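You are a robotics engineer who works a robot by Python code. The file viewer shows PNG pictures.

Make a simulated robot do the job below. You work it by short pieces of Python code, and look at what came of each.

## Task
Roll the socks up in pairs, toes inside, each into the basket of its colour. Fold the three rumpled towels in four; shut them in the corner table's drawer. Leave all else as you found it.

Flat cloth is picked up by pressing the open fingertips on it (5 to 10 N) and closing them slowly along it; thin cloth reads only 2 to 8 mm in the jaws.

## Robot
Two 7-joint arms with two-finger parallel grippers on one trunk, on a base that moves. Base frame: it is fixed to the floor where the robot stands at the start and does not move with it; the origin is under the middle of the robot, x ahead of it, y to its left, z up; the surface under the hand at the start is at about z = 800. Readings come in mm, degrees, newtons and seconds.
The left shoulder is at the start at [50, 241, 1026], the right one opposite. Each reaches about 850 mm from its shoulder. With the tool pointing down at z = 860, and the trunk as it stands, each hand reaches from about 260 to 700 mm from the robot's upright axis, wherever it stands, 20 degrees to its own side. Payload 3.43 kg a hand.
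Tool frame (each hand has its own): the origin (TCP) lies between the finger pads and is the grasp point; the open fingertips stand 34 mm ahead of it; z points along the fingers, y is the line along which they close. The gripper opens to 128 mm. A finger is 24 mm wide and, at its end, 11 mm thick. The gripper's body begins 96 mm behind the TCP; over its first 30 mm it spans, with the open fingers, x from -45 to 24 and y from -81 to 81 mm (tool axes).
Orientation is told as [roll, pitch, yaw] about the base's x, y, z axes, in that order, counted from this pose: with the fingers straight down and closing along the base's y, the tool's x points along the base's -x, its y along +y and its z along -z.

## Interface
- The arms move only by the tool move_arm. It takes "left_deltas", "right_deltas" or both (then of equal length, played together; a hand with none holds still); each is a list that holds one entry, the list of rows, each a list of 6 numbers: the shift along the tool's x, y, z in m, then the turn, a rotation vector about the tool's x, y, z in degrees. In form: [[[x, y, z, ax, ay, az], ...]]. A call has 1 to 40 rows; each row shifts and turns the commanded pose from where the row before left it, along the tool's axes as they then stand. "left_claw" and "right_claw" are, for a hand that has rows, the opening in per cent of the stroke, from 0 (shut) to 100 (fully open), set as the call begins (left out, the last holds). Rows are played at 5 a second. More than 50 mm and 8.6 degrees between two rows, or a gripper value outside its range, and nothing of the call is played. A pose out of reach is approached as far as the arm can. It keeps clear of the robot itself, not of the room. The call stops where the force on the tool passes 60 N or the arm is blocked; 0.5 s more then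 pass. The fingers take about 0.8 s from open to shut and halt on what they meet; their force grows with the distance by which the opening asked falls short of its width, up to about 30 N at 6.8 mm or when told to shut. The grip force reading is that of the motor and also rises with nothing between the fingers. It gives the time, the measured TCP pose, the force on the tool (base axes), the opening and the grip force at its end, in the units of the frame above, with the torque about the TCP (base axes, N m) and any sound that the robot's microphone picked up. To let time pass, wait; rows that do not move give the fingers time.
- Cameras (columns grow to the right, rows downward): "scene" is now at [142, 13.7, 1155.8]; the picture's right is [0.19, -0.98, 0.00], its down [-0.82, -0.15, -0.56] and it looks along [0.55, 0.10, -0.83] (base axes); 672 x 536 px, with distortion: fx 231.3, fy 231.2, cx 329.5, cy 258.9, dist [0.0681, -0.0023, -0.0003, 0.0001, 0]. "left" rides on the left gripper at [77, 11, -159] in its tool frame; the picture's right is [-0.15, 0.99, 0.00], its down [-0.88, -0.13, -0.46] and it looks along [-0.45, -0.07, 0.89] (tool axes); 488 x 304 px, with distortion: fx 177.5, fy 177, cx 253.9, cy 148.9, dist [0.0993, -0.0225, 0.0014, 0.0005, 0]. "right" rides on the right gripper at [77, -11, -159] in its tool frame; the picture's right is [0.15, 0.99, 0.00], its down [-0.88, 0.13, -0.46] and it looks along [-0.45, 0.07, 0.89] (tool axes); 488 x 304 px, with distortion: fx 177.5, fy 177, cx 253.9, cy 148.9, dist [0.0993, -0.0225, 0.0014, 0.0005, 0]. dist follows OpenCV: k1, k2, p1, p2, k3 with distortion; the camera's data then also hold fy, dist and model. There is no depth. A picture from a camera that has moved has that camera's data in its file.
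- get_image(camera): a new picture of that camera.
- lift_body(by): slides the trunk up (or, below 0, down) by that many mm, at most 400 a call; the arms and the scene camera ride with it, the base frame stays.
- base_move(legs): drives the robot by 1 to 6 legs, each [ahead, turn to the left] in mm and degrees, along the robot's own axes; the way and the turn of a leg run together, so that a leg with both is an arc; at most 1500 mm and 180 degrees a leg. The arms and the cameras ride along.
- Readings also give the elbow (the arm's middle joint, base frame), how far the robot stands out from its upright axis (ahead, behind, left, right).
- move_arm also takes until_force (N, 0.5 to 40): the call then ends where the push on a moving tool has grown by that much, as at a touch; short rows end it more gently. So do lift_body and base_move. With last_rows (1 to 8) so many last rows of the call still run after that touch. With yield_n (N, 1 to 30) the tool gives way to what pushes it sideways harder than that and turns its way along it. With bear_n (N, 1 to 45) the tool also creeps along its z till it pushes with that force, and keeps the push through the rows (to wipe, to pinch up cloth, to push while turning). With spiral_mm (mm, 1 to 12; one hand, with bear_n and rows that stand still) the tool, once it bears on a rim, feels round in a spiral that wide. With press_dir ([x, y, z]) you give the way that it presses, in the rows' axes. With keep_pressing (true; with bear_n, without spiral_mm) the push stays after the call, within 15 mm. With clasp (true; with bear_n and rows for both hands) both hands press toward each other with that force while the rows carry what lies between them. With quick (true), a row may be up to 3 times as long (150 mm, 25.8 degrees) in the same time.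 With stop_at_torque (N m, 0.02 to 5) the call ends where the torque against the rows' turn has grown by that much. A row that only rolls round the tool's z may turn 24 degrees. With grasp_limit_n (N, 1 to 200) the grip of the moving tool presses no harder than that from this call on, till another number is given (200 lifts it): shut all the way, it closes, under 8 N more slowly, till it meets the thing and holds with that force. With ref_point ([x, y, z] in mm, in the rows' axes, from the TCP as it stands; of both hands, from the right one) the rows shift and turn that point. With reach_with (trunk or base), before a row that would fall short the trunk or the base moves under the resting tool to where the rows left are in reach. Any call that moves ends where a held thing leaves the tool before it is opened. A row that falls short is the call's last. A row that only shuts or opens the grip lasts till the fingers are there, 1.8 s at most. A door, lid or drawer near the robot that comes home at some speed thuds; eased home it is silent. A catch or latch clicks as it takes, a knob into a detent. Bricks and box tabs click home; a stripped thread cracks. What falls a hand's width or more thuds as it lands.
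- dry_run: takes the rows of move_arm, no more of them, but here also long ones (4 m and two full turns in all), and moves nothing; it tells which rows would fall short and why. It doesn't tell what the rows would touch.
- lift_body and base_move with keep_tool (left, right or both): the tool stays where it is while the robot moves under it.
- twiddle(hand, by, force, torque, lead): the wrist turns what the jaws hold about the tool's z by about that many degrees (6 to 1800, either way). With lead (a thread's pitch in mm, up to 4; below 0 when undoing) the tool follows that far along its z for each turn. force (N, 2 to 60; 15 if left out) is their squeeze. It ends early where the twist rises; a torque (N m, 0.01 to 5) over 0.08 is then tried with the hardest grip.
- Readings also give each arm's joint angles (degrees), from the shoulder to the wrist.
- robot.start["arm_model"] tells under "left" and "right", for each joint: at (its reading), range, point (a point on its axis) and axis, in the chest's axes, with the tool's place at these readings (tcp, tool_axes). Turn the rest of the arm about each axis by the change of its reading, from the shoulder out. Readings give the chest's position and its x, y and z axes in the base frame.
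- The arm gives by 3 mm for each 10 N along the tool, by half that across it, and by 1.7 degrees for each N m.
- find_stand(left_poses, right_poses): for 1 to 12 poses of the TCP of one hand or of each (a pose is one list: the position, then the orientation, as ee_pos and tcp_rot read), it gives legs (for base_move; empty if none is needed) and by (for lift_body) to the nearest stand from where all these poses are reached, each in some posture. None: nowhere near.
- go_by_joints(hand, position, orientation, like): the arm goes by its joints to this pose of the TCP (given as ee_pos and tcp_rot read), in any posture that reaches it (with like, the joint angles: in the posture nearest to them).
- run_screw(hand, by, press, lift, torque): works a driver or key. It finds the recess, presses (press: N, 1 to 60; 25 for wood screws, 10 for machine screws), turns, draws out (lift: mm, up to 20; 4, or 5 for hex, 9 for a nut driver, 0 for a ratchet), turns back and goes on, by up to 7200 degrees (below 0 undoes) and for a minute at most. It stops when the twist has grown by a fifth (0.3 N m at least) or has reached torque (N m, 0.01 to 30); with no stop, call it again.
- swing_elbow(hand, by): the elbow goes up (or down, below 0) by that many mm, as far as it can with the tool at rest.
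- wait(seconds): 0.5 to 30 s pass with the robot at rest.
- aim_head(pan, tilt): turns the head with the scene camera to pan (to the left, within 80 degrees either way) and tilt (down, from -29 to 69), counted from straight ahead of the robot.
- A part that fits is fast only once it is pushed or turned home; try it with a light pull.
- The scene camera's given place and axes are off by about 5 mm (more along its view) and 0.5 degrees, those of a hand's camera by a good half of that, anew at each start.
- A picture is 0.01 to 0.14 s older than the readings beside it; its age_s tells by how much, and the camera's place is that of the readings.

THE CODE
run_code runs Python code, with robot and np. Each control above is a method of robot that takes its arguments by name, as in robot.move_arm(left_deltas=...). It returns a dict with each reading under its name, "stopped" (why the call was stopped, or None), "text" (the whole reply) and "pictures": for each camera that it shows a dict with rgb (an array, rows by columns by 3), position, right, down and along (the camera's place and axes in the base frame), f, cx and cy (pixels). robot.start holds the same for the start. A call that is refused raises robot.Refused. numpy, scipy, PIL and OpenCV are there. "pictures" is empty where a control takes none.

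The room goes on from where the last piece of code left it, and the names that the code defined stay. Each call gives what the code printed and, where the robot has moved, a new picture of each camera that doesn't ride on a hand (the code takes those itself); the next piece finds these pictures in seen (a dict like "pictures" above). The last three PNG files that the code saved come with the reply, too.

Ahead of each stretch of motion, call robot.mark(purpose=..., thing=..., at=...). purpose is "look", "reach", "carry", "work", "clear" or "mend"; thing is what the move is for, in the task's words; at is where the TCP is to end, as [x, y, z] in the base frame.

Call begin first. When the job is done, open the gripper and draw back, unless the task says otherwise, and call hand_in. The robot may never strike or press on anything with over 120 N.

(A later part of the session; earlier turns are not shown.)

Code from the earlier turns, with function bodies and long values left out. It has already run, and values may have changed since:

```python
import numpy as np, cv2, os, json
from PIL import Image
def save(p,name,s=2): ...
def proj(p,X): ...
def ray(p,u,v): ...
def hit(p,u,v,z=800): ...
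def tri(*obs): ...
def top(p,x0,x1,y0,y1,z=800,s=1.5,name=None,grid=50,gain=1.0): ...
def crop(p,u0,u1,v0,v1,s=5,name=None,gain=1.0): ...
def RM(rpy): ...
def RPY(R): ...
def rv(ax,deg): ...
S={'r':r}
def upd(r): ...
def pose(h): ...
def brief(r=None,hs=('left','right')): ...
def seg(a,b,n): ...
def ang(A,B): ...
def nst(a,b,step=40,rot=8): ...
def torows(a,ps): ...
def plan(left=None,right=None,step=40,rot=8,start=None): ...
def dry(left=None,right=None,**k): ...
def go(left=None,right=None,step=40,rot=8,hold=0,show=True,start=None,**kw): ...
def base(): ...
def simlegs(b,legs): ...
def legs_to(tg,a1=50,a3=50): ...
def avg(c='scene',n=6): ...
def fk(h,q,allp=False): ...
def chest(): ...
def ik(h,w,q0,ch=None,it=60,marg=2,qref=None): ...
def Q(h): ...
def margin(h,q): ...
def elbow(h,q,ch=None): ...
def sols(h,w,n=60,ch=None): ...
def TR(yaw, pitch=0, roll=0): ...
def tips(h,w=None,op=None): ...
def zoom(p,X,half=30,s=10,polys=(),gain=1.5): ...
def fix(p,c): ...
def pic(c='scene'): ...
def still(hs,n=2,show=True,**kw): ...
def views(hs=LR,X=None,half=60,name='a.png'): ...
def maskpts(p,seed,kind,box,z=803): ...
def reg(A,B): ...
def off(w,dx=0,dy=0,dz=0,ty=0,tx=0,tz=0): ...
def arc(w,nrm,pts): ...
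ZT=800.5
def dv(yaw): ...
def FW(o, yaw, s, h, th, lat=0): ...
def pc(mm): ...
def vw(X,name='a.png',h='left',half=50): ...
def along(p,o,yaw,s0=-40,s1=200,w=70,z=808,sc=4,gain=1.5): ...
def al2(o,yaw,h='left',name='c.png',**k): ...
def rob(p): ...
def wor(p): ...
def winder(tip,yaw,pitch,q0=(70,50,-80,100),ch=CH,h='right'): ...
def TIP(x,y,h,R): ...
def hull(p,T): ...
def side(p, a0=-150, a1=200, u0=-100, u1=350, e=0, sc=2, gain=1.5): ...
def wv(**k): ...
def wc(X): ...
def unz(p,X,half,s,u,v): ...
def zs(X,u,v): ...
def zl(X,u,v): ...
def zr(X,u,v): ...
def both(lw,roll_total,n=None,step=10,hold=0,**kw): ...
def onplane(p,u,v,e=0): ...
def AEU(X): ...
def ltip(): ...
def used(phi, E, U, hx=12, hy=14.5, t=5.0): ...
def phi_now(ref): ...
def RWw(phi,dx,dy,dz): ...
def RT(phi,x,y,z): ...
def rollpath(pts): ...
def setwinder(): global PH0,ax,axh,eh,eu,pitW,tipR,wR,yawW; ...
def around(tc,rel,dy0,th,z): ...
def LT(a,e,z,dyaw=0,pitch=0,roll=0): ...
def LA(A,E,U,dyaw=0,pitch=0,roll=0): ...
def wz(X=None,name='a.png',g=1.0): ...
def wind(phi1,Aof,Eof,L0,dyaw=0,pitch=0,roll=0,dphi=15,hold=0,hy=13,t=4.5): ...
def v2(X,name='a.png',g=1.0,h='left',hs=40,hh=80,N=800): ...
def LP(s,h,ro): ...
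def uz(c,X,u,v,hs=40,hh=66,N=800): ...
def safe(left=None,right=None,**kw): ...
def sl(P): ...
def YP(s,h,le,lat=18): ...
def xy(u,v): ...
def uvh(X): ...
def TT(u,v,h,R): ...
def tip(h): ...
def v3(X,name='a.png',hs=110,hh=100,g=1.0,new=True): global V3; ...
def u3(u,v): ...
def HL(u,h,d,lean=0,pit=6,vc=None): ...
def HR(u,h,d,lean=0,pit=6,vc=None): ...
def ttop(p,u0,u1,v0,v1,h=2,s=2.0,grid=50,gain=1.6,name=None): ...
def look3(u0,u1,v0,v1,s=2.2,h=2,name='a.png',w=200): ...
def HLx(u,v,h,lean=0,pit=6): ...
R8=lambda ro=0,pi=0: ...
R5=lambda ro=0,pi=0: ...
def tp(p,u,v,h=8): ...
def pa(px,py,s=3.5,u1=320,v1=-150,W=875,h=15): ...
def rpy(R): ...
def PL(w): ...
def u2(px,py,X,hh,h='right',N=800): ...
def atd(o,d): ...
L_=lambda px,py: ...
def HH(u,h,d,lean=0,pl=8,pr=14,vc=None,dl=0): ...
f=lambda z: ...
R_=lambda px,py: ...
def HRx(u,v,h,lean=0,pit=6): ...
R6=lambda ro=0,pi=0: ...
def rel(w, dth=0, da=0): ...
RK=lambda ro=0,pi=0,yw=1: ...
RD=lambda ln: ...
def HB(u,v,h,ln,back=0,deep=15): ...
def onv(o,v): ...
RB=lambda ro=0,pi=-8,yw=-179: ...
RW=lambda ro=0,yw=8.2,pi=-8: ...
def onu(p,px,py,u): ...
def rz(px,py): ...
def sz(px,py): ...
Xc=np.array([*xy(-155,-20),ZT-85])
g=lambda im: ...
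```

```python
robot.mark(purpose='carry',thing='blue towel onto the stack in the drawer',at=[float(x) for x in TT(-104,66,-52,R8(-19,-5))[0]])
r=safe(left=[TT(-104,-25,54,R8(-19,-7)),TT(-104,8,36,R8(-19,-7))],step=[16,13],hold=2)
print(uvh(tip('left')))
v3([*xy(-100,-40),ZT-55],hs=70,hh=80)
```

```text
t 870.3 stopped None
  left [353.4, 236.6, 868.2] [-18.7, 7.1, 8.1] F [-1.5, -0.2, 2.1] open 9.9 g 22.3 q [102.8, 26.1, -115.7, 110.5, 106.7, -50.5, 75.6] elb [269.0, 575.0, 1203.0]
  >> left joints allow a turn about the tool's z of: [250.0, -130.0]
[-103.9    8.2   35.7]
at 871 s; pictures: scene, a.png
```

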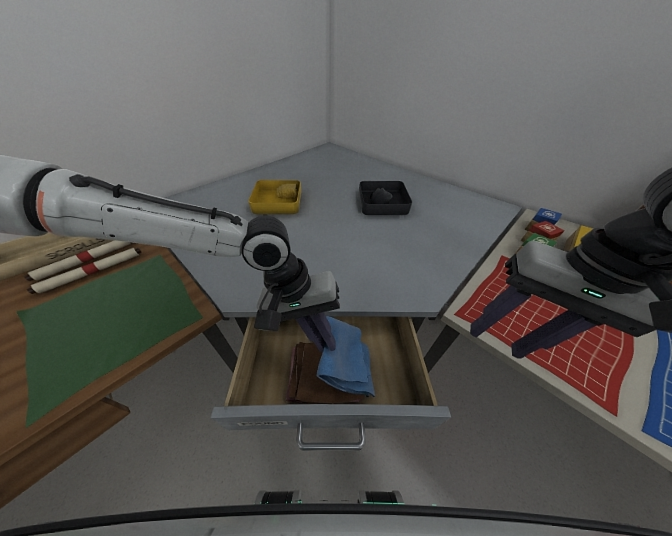

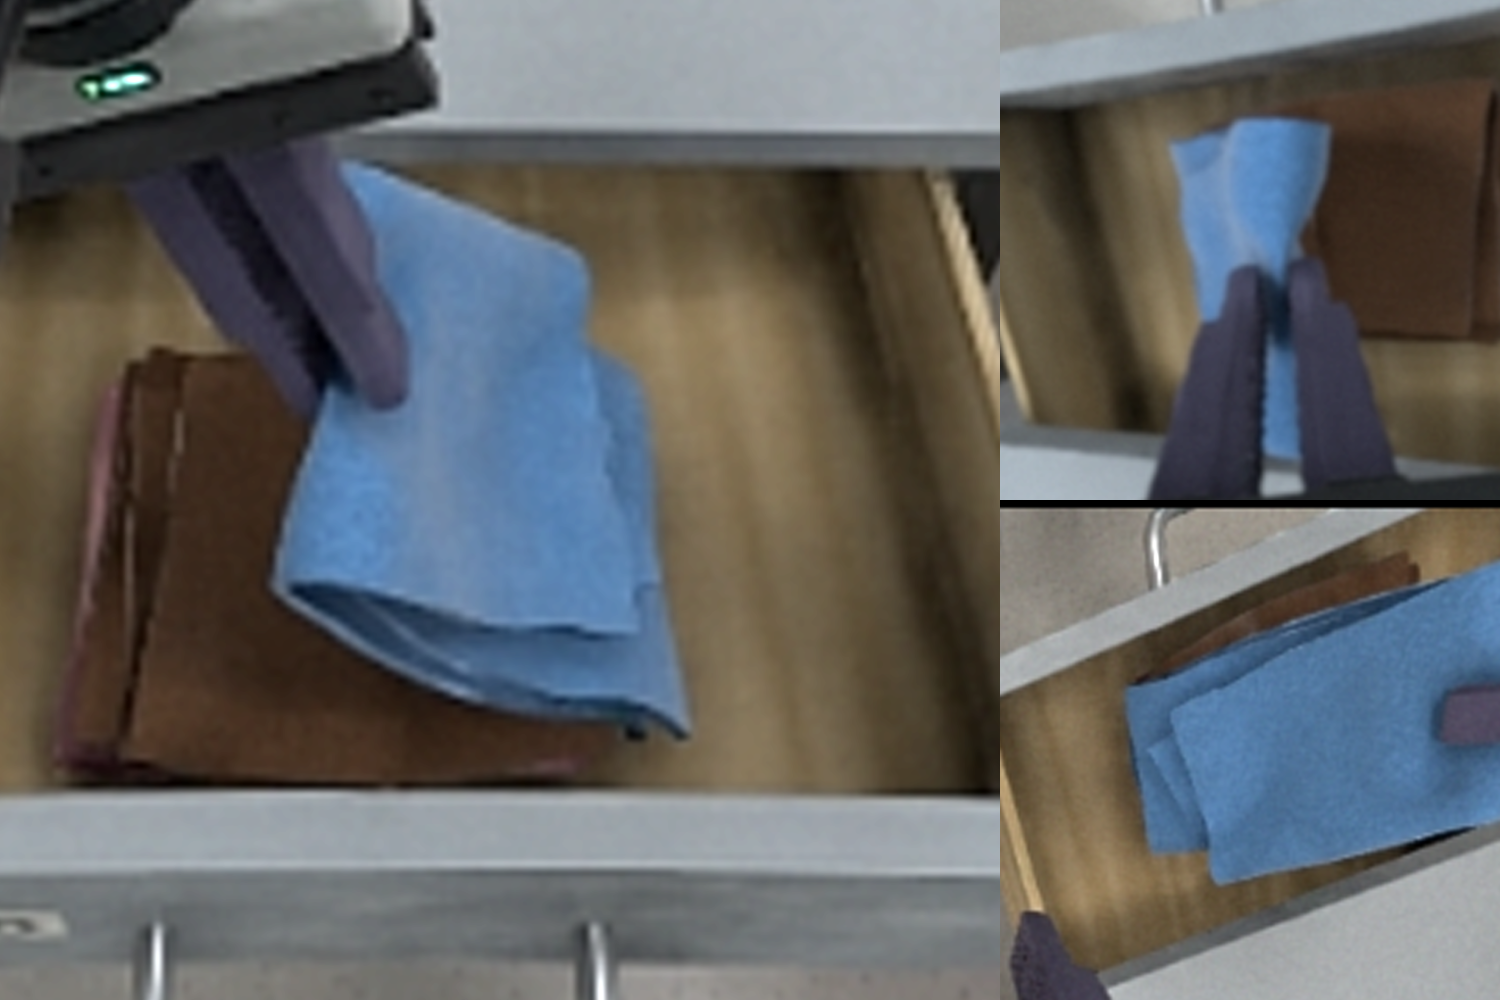

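```python
r=safe(left=[TT(-104,33,7,R8(-19,-7)),TT(-104,51,-24,R8(-19,-6)),TT(-104,59,-53,R8(-19,-5))],step=[13,12,10],hold=2)
print(uvh(tip('left')))
v3([*xy(-100,-20),ZT-60],hs=70,hh=80)
```

```text
t 873.0 stopped None
  left [344.5, 286.7, 779.0] [-19.1, 4.8, 8.6] F [0.0, -0.5, 0.9] open 9.9 g 21.7 q [94.7, 31.8, -124.7, 111.3, 92.6, -40.8, 74.6] elb [256.0, 603.0, 1160.0]
  >> left joints allow a turn about the tool's z of: [240.0, -110.0]
[-104.2   58.8  -53.5]
at 873 s; pictures: scene, a.png
```

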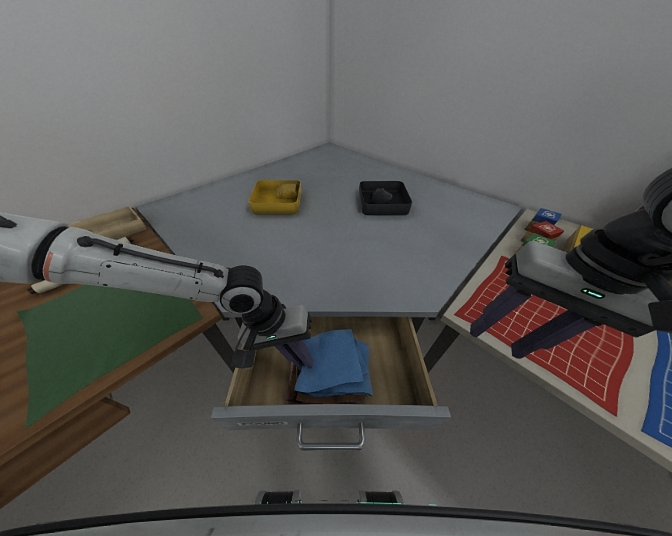

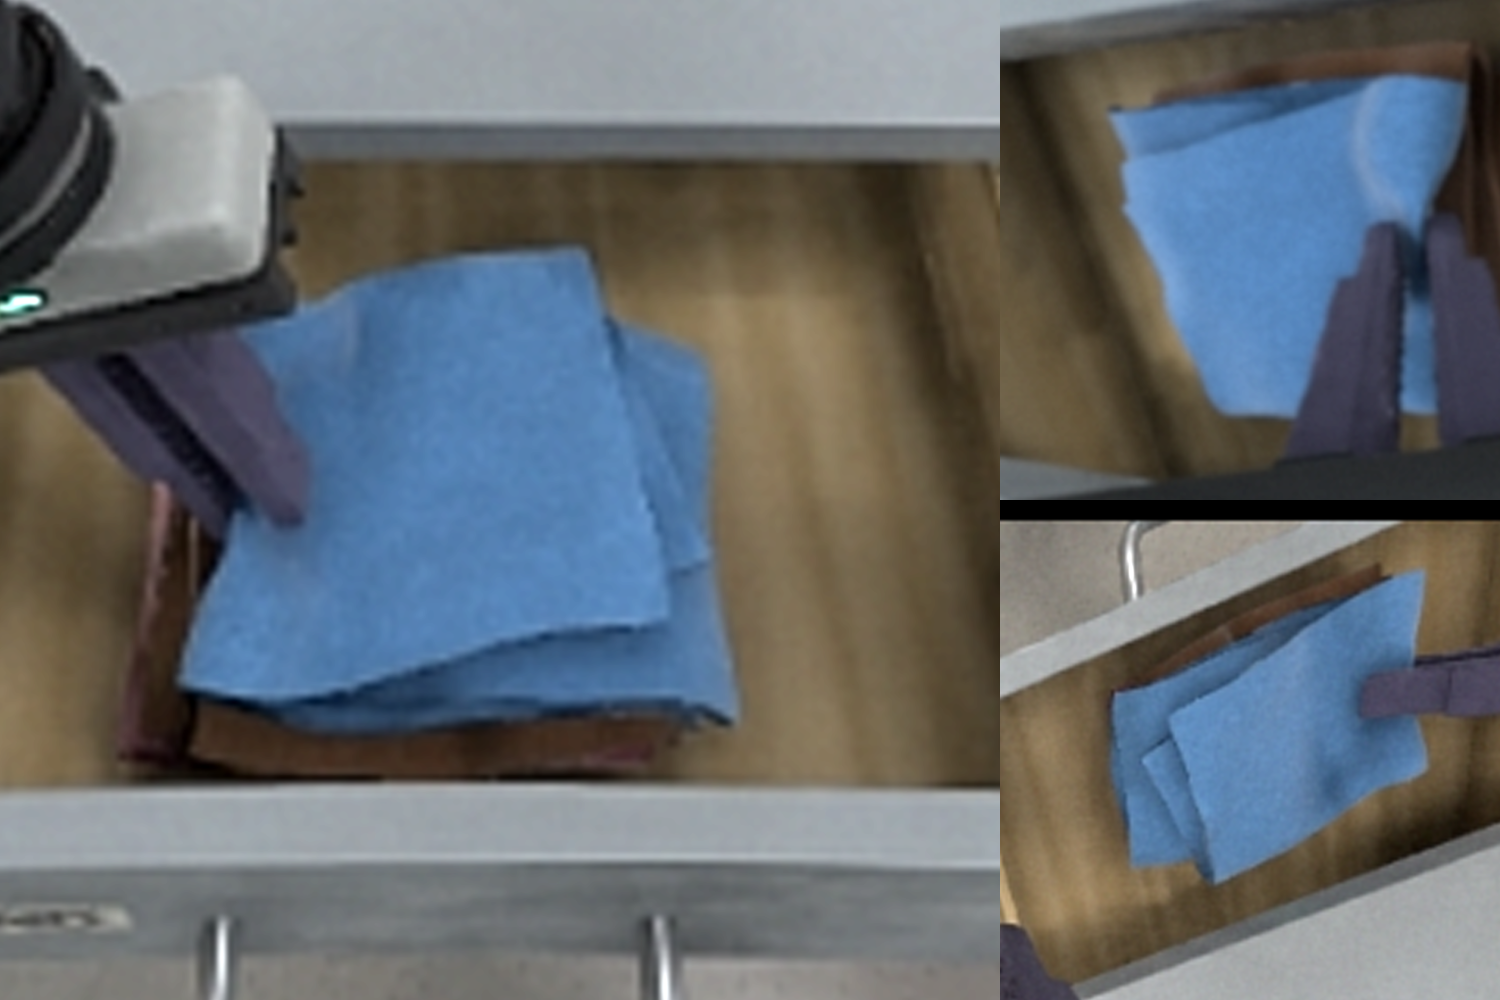

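```python
endL=TT(-95,225,120,R8(-8,0))
robot.mark(purpose='clear',thing='blue towel',at=[float(x) for x in endL[0]])
r=go(left=[TT(-104,69,-48,R8(-19,-5))],step=2.9,left_claw=52/1.28,hold=1,show=False)
r=go(left=[TT(-104,84,-10,R8(-18,-4)),TT(-102,130,55,R8(-14,-2)),endL],step=[14,25,32],hold=1)
print(uvh(tip('left')))
v3([*xy(-100,0),ZT-60],hs=70,hh=80)
```

```text
t 876.8 stopped None
  left [330.3, 446.1, 953.9] [-8.1, 0.4, 8.0] F [0.2, -0.8, 2.1] open 52.4 g 0.0 q [123.4, 59.2, -121.2, 122.8, 107.8, -73.2, 56.6] elb [121.0, 692.0, 1236.0]
  >> left joints allow a turn about the tool's z of: [230.0, -120.0]
[-93.1 224.9 119.7]
at 877 s; pictures: scene, a.png
```

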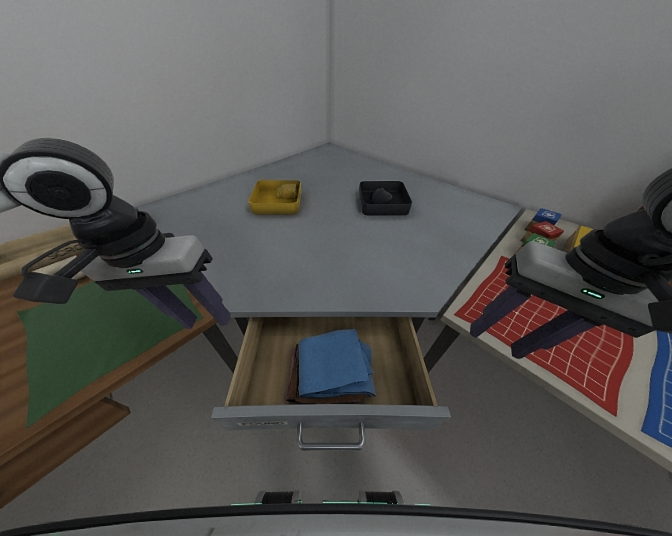

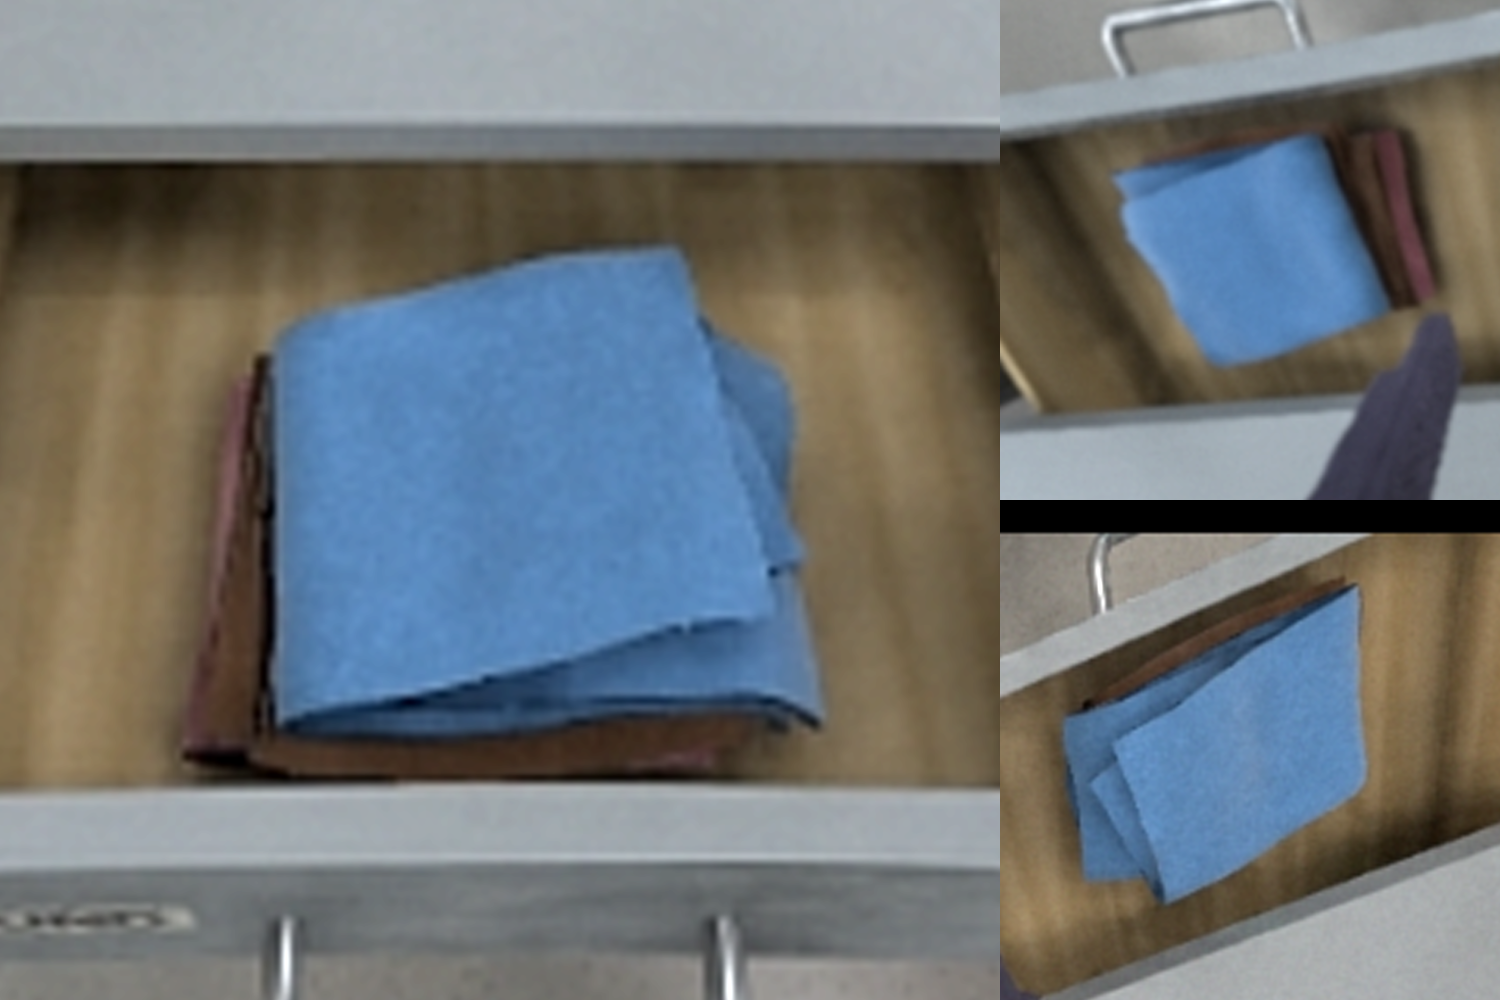

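```python
for cc in('scene','right','left'): S[cc]=avg(cc,6)
for nm,obs in [('top near',[(772,612),(1123,206),(1114,740)]),('2nd near',[(807,560),(1091,779)]),('3rd near',[(823,724),(1113,173),(1064,718)]),('top far',[(680,249),(1215,365),(1167,901)]),('low far',[(785,377),(1085,878)]),('spine near',[(277,722),(1322,136),(1358,586)]),('spine far',[(283,335),(1390,310),(1364,785)])]:
    X,e=tri(*[u3(*q) for q in obs]); print(nm,uvh(X),e)
Xc=np.array([*xy(-90,-55),ZT-65])
g=lambda im:(255*(im/255.)**.85).astype(np.uint8)
Image.fromarray(g(np.hstack([zoom(S['scene'],Xc,45,10,gain=2.0),zoom(S['right'],Xc,45,10,gain=1.7)]))).save('b.png')
```

```text
top near [-136.2  -82.9  -61.8] [5.2, 3.4, 2.1]
2nd near [-116.   -97.7  -70. ] [3.1, 3.1]
3rd near [-157.7 -100.   -87.2] [4.2, 2.2, 2.4]
top far [-16.3 -64.8 -56.8] [3.4, 0.5, 3.1]
low far [ -42.9 -103.2  -96.8] [1.7, 1.7]
spine near [-162.8   71.1  -67. ] [4.6, 3.8, 1.0]
spine far [-41.7  81.5 -69.2] [4.5, 3.9, 1.6]
at 877 s; pictures: b.png
```

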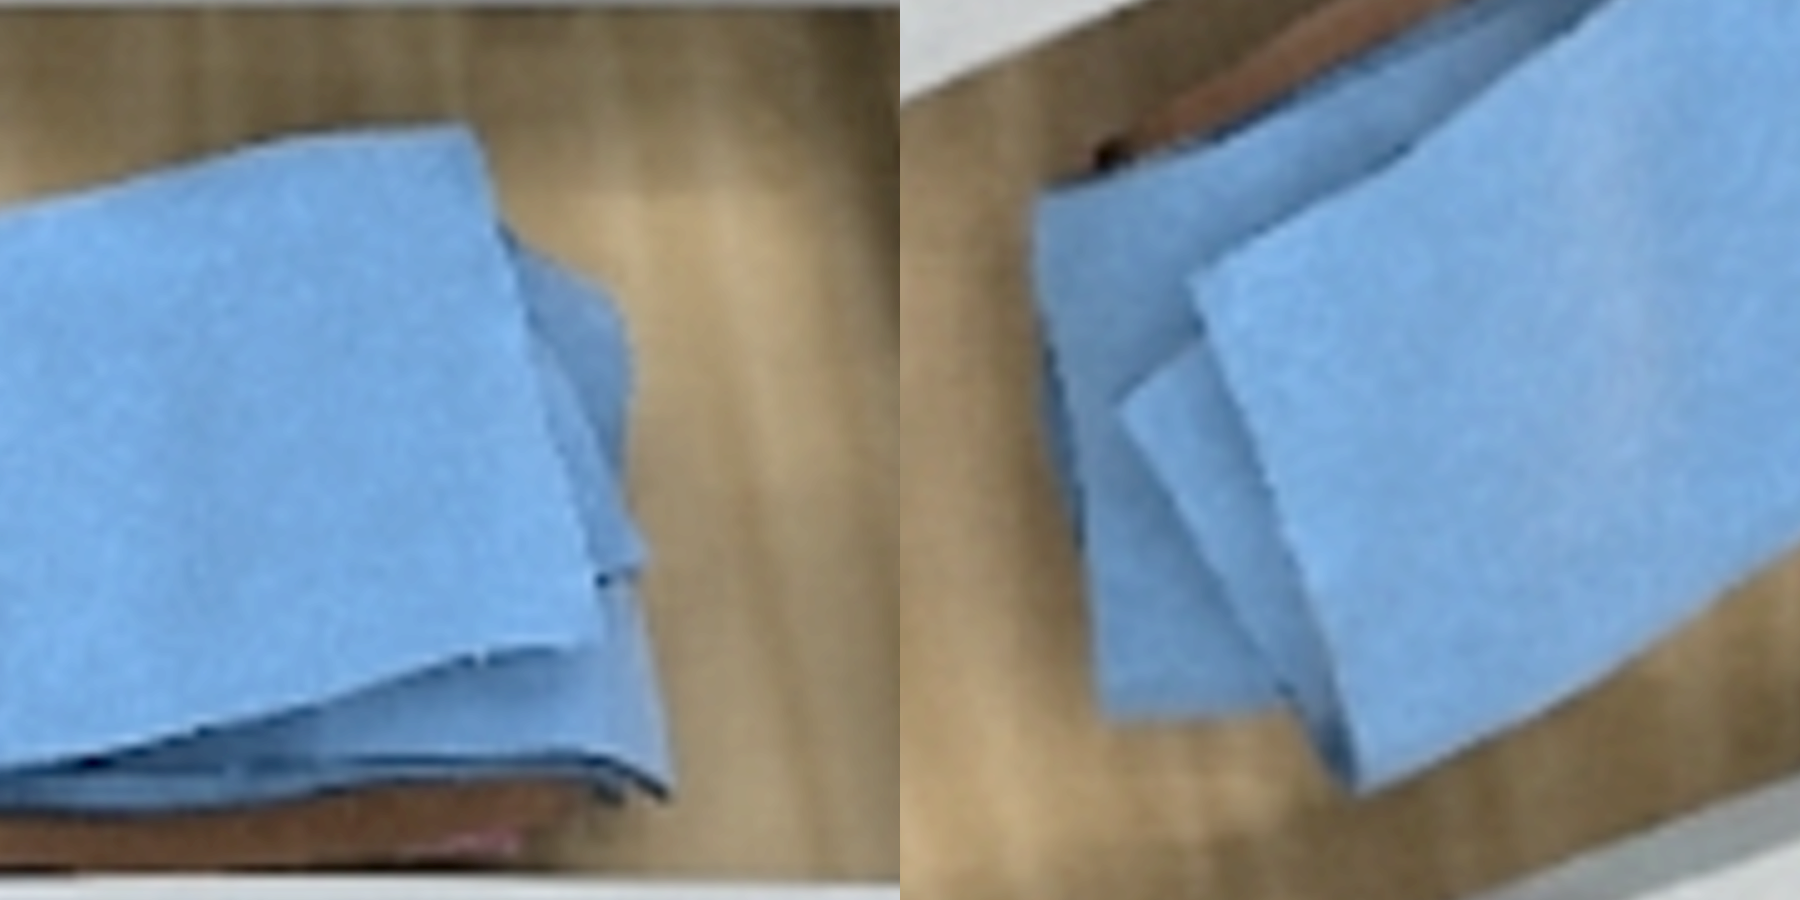

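```python
RP=R8(42)
w=[TT(-118,-200,55,TR(-6,-2,24)),TT(-106,-128,-18,R8(39)),TT(-104,-104,-48,RP)]
d=robot.dry_run(**plan(right=w+[TT(-104,-76,-66,RP),TT(-138,-78,-58,RP)],step=60,rot=12))['text']; print(d)
if 'every row is in reach' in d:
    robot.mark(purpose='mend',thing='blue towel (upper half askew)',at=[float(x) for x in TT(-104,-76,-66,RP)[0]])
    r=go(right=w[:2],step=[32,26],hold=1,right_claw=40/1.28,show=False)
    S['ra']=avg('right',4)
    print(uvh(tip('right')))
    v3([*xy(-105,-85),ZT-65],hs=50,hh=60)
```

```text
every row is in reach
[-106.2 -128.5  -18.6]
at 879 s; pictures: scene, a.png
```

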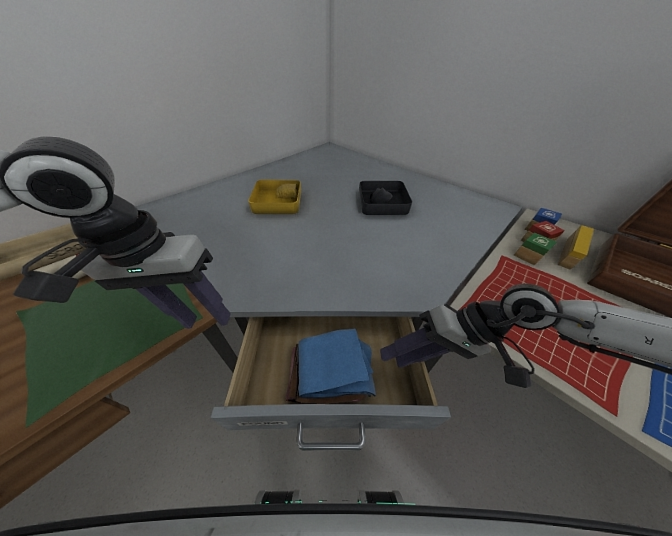

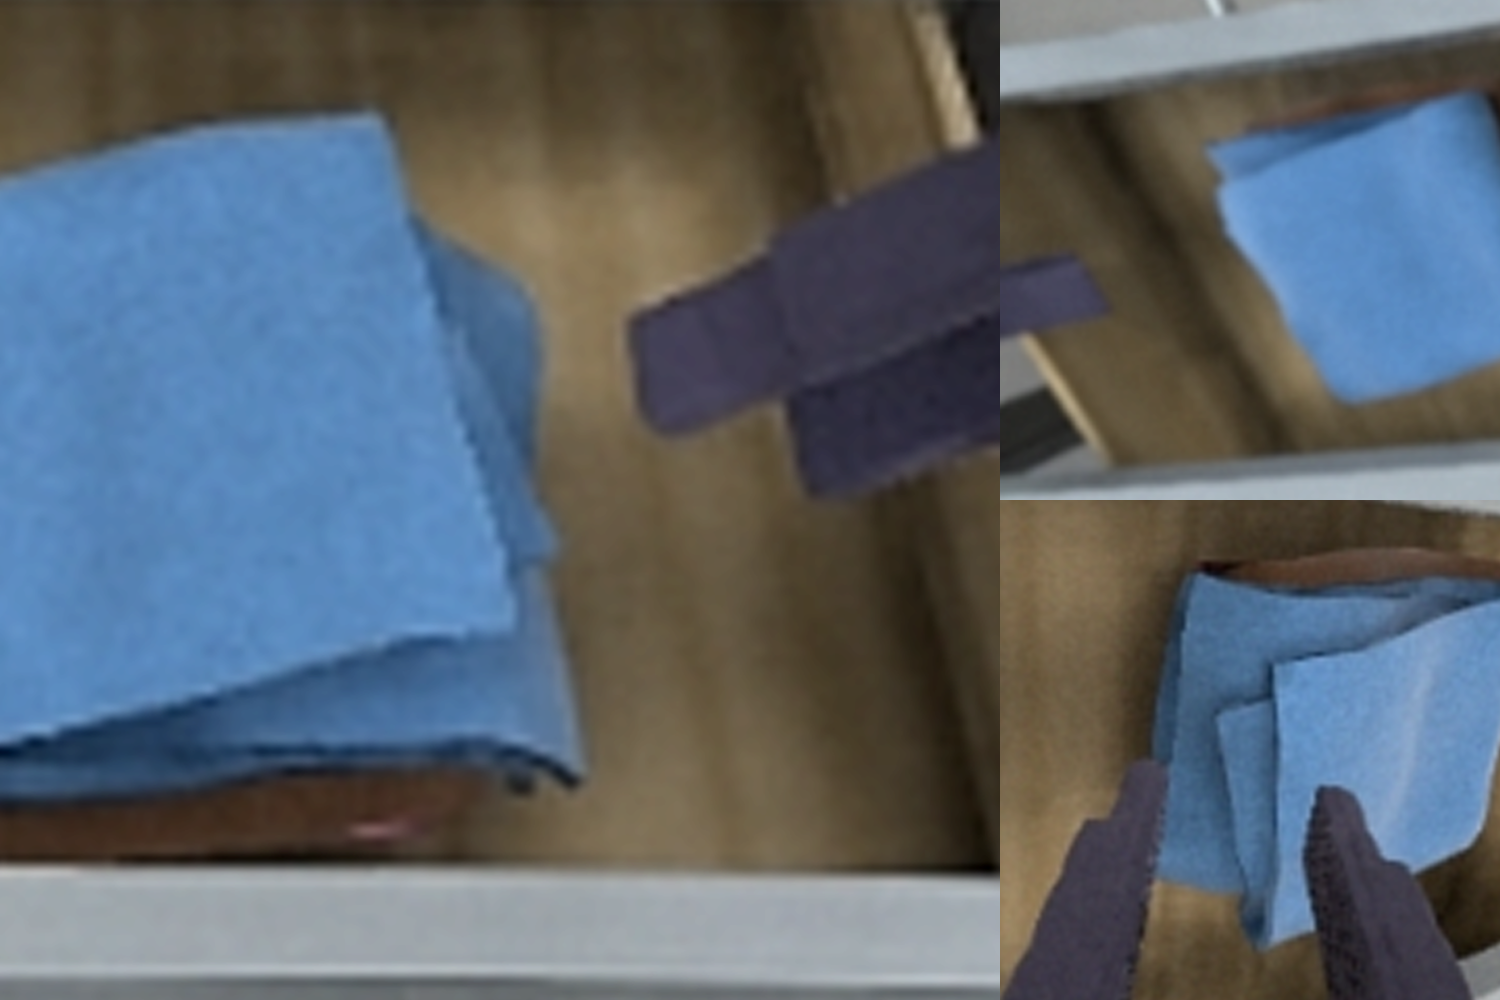

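```python
for nm,obs in [('2nd',[(557,553),(1217,713)]),('top',[(515,628),(1273,665)]),('3rd',[(583,783),(1197,573)]),('top loop',[(380,115),(1270,948)]),('lower finger near-inner corner',[(806,492),(1167,768)])]:
    X,e=tri(*[u3(*q) for q in obs]); print(nm,uvh(X),e)
p,R=pose('right'); o=S['r']['right_opening']
for sx in(12,-12):
  for sy in(-o/2,o/2): print(sx,sy,uvh(p+R@np.array([sx,sy,34])))
Xc=np.array([*xy(-105,-85),ZT-65])
g=lambda im:(255*(im/255.)**.85).astype(np.uint8)
Image.fromarray(g(zoom(S['right'],Xc,50,10,gain=1.7))).save('b.png')
```

```text
2nd [-114.8  -96.4  -71.5] [2.3, 2.3]
top [-133.6  -83.3  -61.5] [2.1, 2.1]
3rd [-156.3  -98.6  -88.1] [2.6, 2.6]
top loop [-15.1 -62.6 -57.2] [3.0, 3.0]
lower finger near-inner corner [-115.  -144.7  -31.2] [1.3, 1.3]
12 -20.15 [-118.3 -144.1  -31.2]
12 20.15 [-118.1 -112.7   -6. ]
-12 -20.15 [ -94.3 -144.2  -31.2]
-12 20.15 [ -94.1 -112.8   -6. ]
at 879 s; pictures: b.png
```

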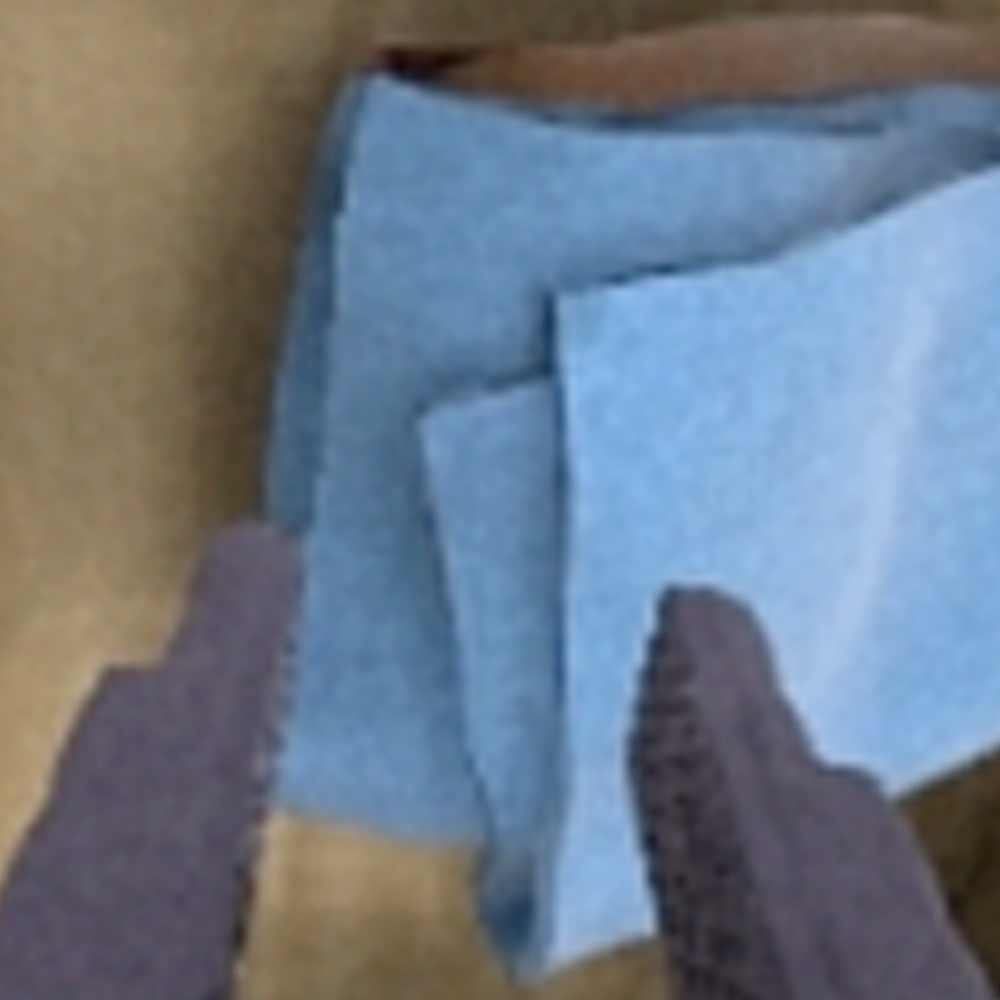

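```python
for q in [(443,319),(500,355),(560,395)]: print(q,[uvh(hit(S['scene'],*q,z=ZT+h)).round() for h in(0,-20)])
RP=R8(48)
for nm,C in [('pre',(-106,-94,-58.5)),('mid',(-106,-84.3,-66)),('in',(-106,-77.3,-64)),('end',(-140,-79,-58))]:
    p,R=TT(*C,RP)
    print(nm,[uvh(p+R@np.array(x)).round() for x in [(-45,-81,-96),(-45,-81,-150),(0,-36,-96),(77,-35,-159)]])
dry(right=[TT(-106,-94,-58.5,RP),TT(-106,-84.3,-66,RP),TT(-140,-79,-58,RP)])
```

```text
(443, 319) [array([ -16., -266.,    0.]), array([  -4., -277.,  -20.])]
(500, 355) [array([ -98., -351.,    0.]), array([ -89., -365.,  -20.])]
(560, 395) [array([-166., -416.,    0.]), array([-160., -433.,  -20.])]
pre [array([ -61., -245.,  -32.]), array([ -61., -285.,    4.]), array([-106., -215.,    2.]), array([-183., -261.,   45.])]
mid [array([ -61., -235.,  -39.]), array([ -61., -275.,   -3.]), array([-106., -205.,   -6.]), array([-183., -251.,   37.])]
in [array([ -61., -228.,  -37.]), array([ -61., -268.,   -1.]), array([-106., -198.,   -4.]), array([-183., -244.,   39.])]
end [array([ -95., -230.,  -31.]), array([ -95., -270.,    5.]), array([-140., -200.,    2.]), array([-217., -246.,   45.])]
every row is in reach
at 879 s; pictures: scene
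```

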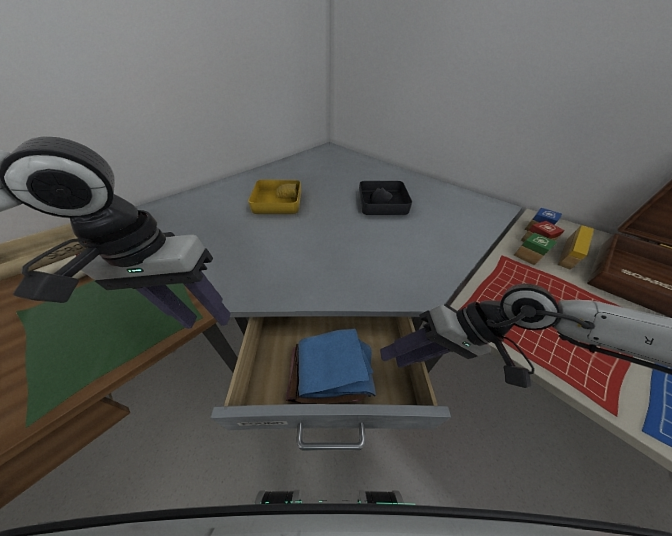

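```python
r=go(right=[TT(-106,-102,-50,RP),TT(-106,-88,-63.5,RP)],step=[12,6],rot=3,hold=1,right_claw=32/1.28)
print(uvh(tip('right')))
v2([*xy(-108,-88),ZT-70],h='right',hs=32,hh=40)
```

```text
t 880.7 stopped None
  right [366.8, 105.2, 759.5] [48.0, -0.1, 8.2] F [-2.4, -0.4, 2.3] open 32.2 g 0.1 q [51.4, 60.4, -87.4, 108.0, -70.2, 36.2, -159.6] elb [245.0, -299.0, 1043.0]
  >> right joints allow a turn about the tool's z of: [360.0, -10.0]
[-105.3  -87.7  -63.8]
at 881 s; pictures: scene, a.png
```

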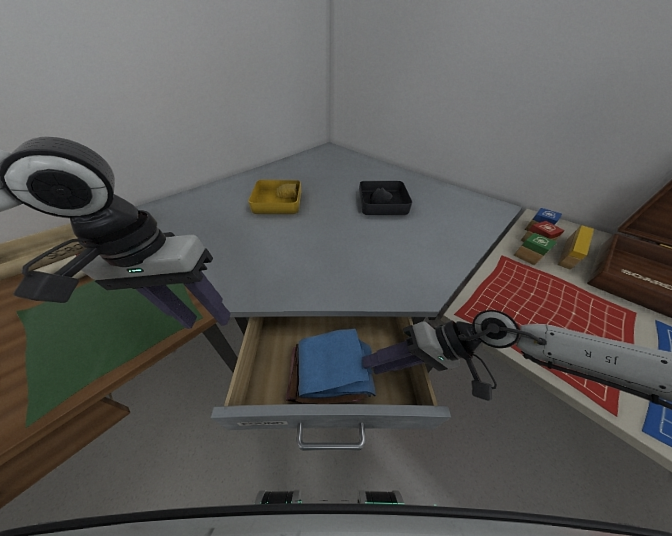

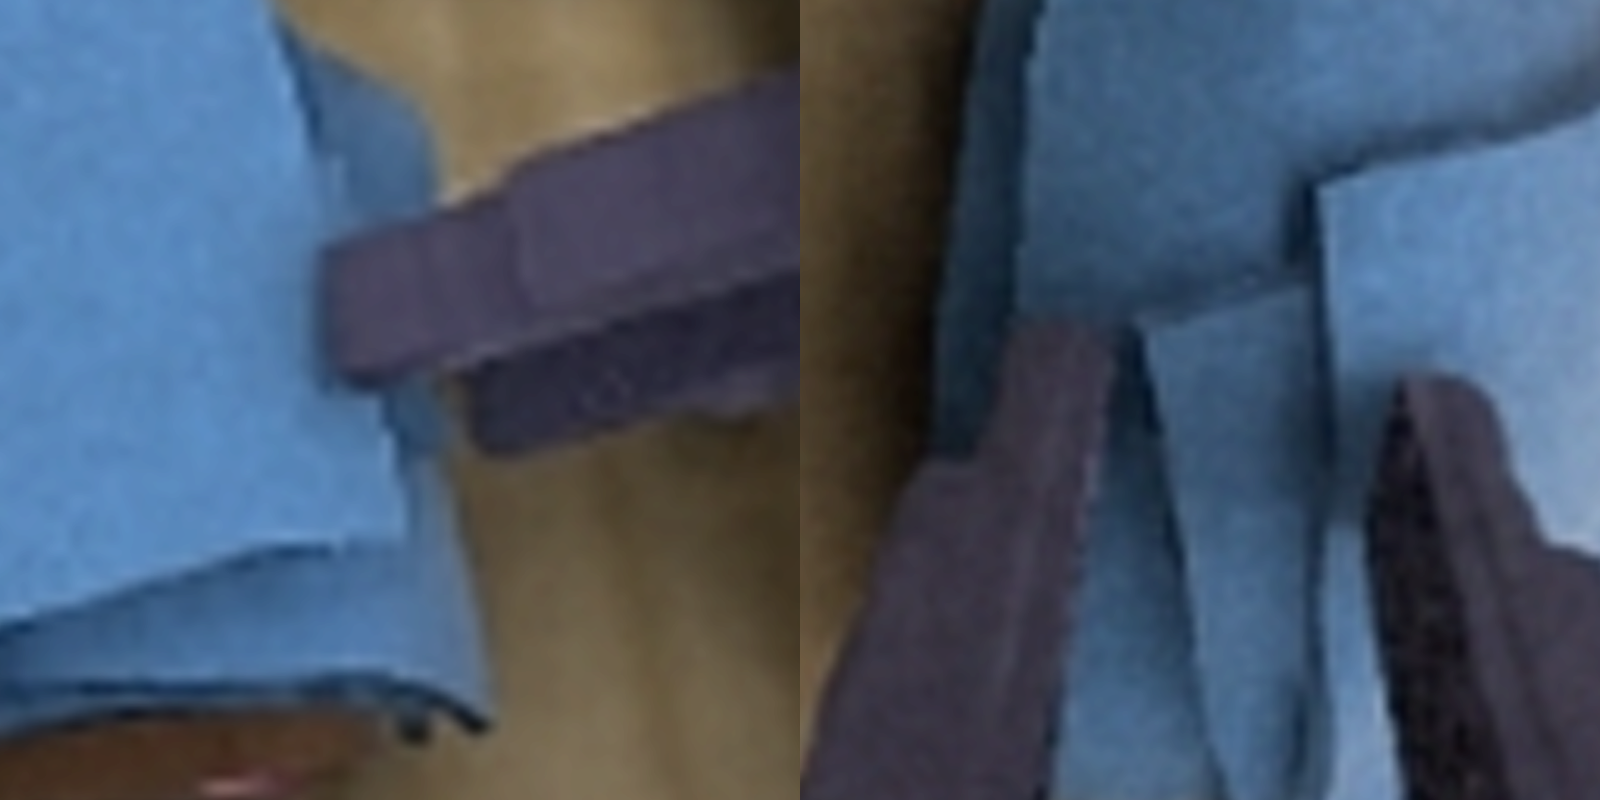

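```python
r=go(right=[TT(-106,-83.5,-67,RP),TT(-106,-76,-65,RP)],step=3,hold=1)
print(uvh(tip('right')))
v2([*xy(-108,-85),ZT-70],h='right',hs=32,hh=40)
```

```text
t 882.1 stopped None
  right [364.7, 116.5, 759.0] [48.0, -0.1, 8.1] F [-3.1, 0.3, 2.0] open 32.2 g 0.0 q [51.8, 58.9, -88.1, 108.4, -72.5, 35.2, -156.7] elb [250.0, -294.0, 1039.0]
  >> right joints allow a turn about the tool's z of: [360.0, -10.0]
[-105.8  -76.2  -64.3]
at 882 s; pictures: scene, a.png
```

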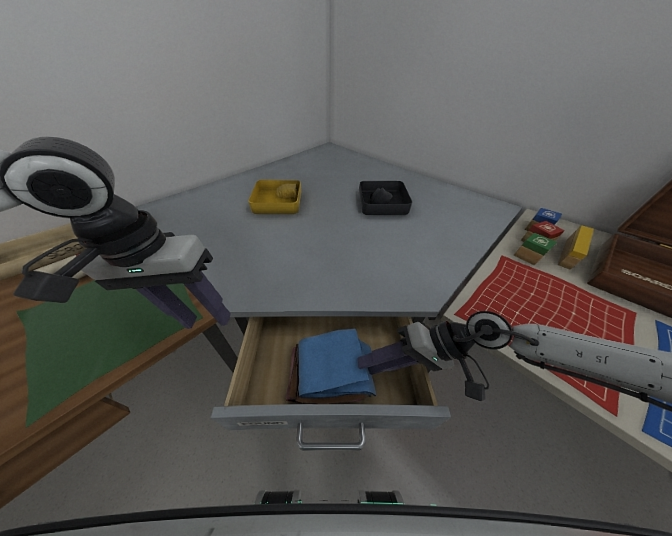

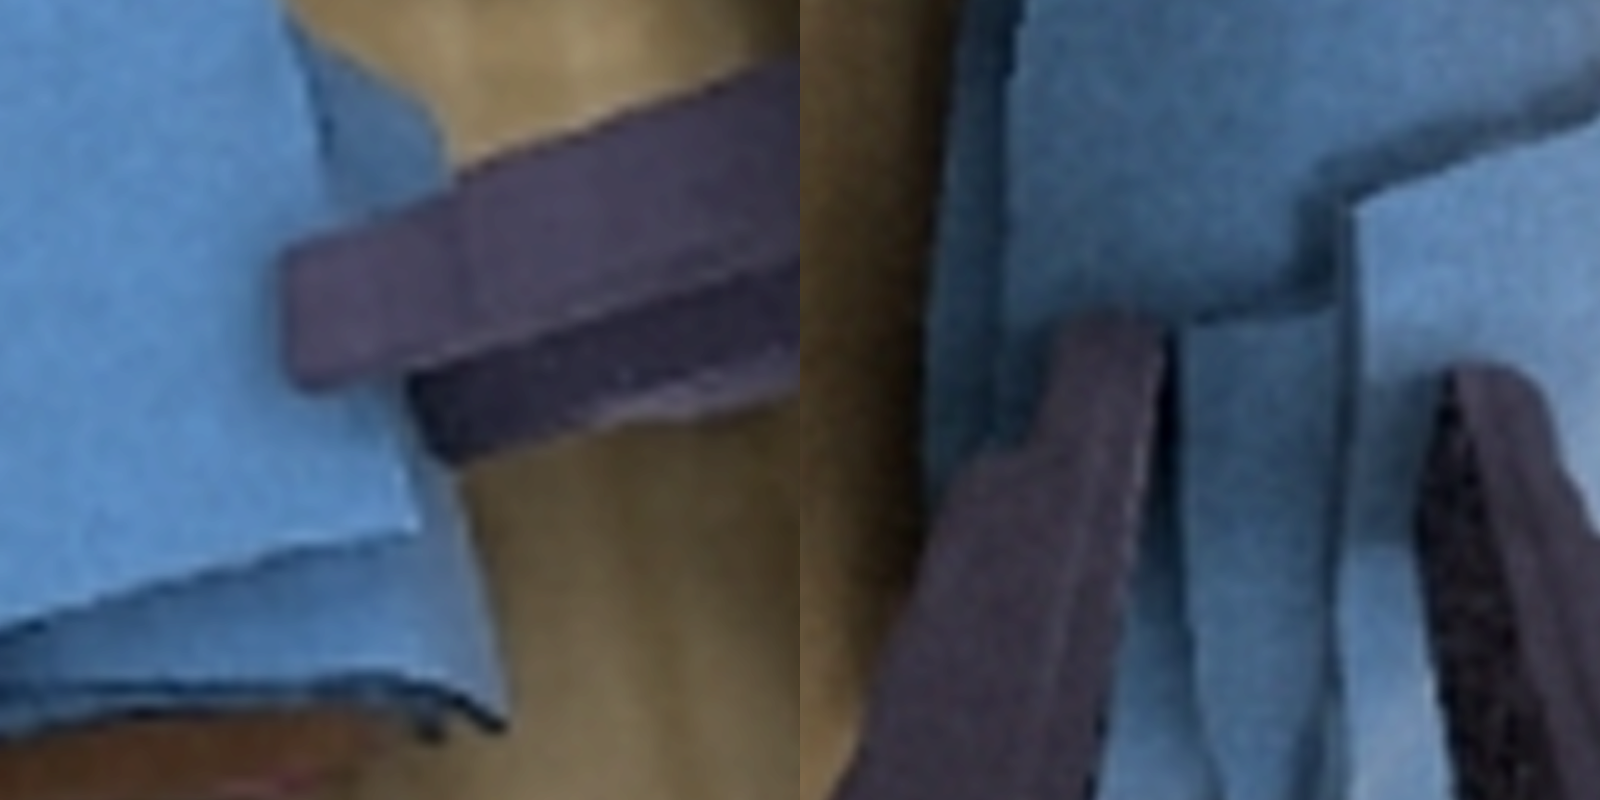

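```python
r=still(['right'],7,right_claw=0,grasp_limit_n=20)
print(uvh(tip('right')))
v2([*xy(-108,-85),ZT-70],h='right',hs=32,hh=40)
```

```text
t 884.8 stopped None
  right [364.7, 116.3, 759.1] [47.9, -0.1, 8.2] F [-3.4, 0.9, 2.7] open 5.6 g 18.6 q [51.9, 58.9, -88.2, 108.4, -72.7, 35.2, -156.6] elb [250.0, -294.0, 1040.0]
  >> right joints allow a turn about the tool's z of: [360.0, -10.0]
[-105.8  -76.4  -64.2]
at 885 s; pictures: scene, a.png
```

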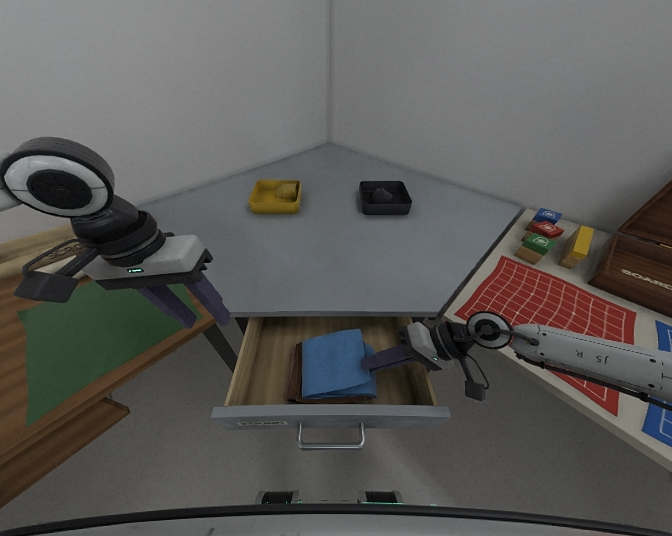

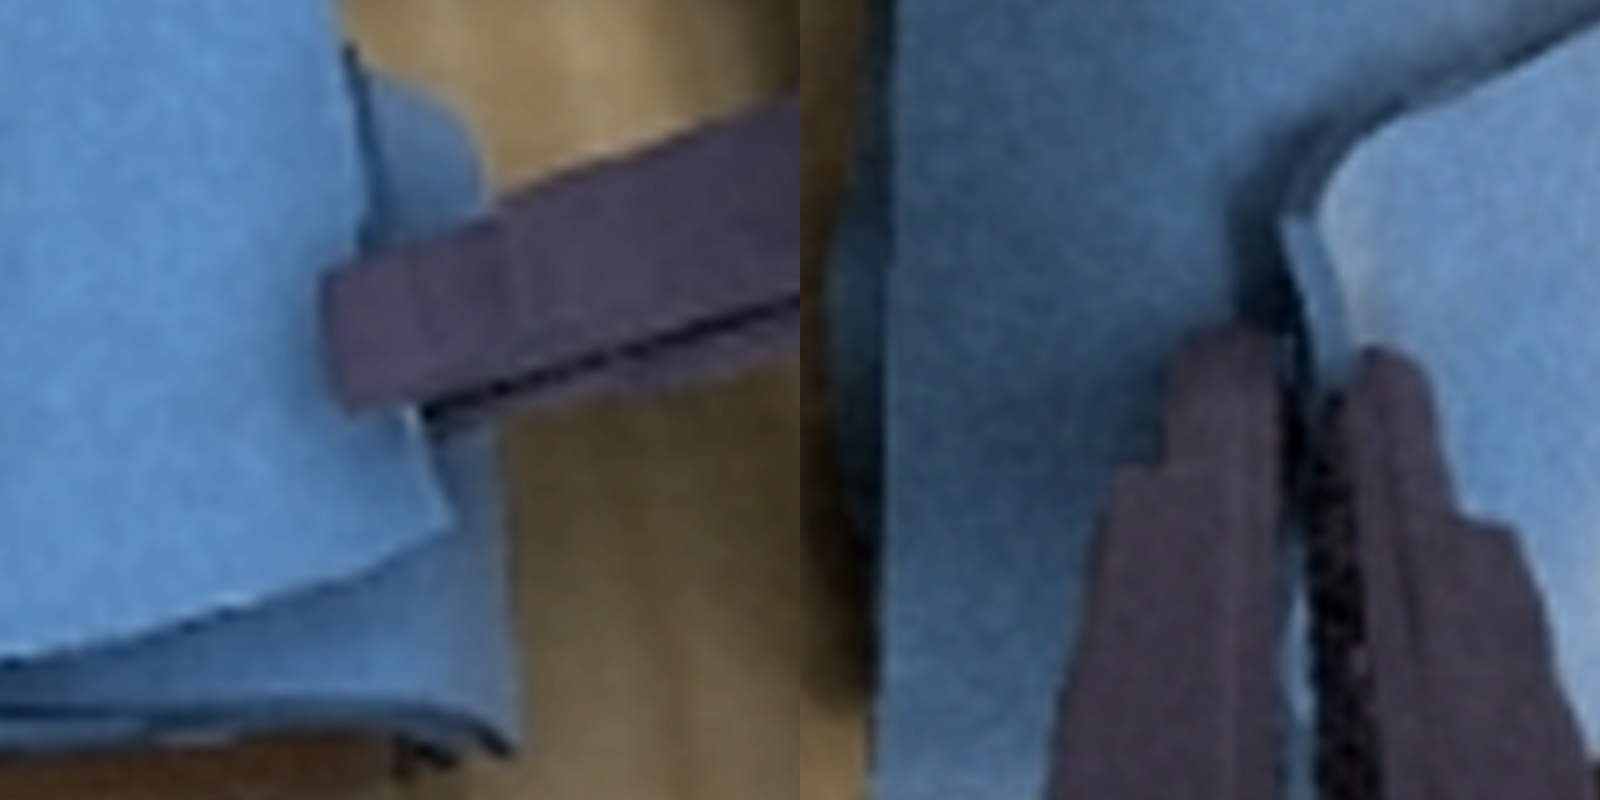

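```python
robot.mark(purpose='work',thing='blue towel (square the upper half)',at=[float(x) for x in TT(-136,-78,-56,RP)[0]])
r=go(right=[TT(-109,-77,-56,RP),TT(-136,-77,-54,RP)],step=[4,5],hold=2)
print(uvh(tip('right')))
v3([*xy(-100,-20),ZT-60],hs=70,hh=90)
```

```text
t 887.1 stopped None
  right [335.3, 111.0, 768.2] [48.2, 0.3, 8.2] F [-2.0, 1.1, 1.5] open 5.6 g 18.2 q [51.0, 62.8, -89.2, 114.9, -75.9, 33.1, -153.2] elb [236.0, -308.0, 1048.0]
  >> right joints allow a turn about the tool's z of: [360.0, -20.0]
[-135.9  -77.3  -55. ]
at 887 s; pictures: scene, a.png
```

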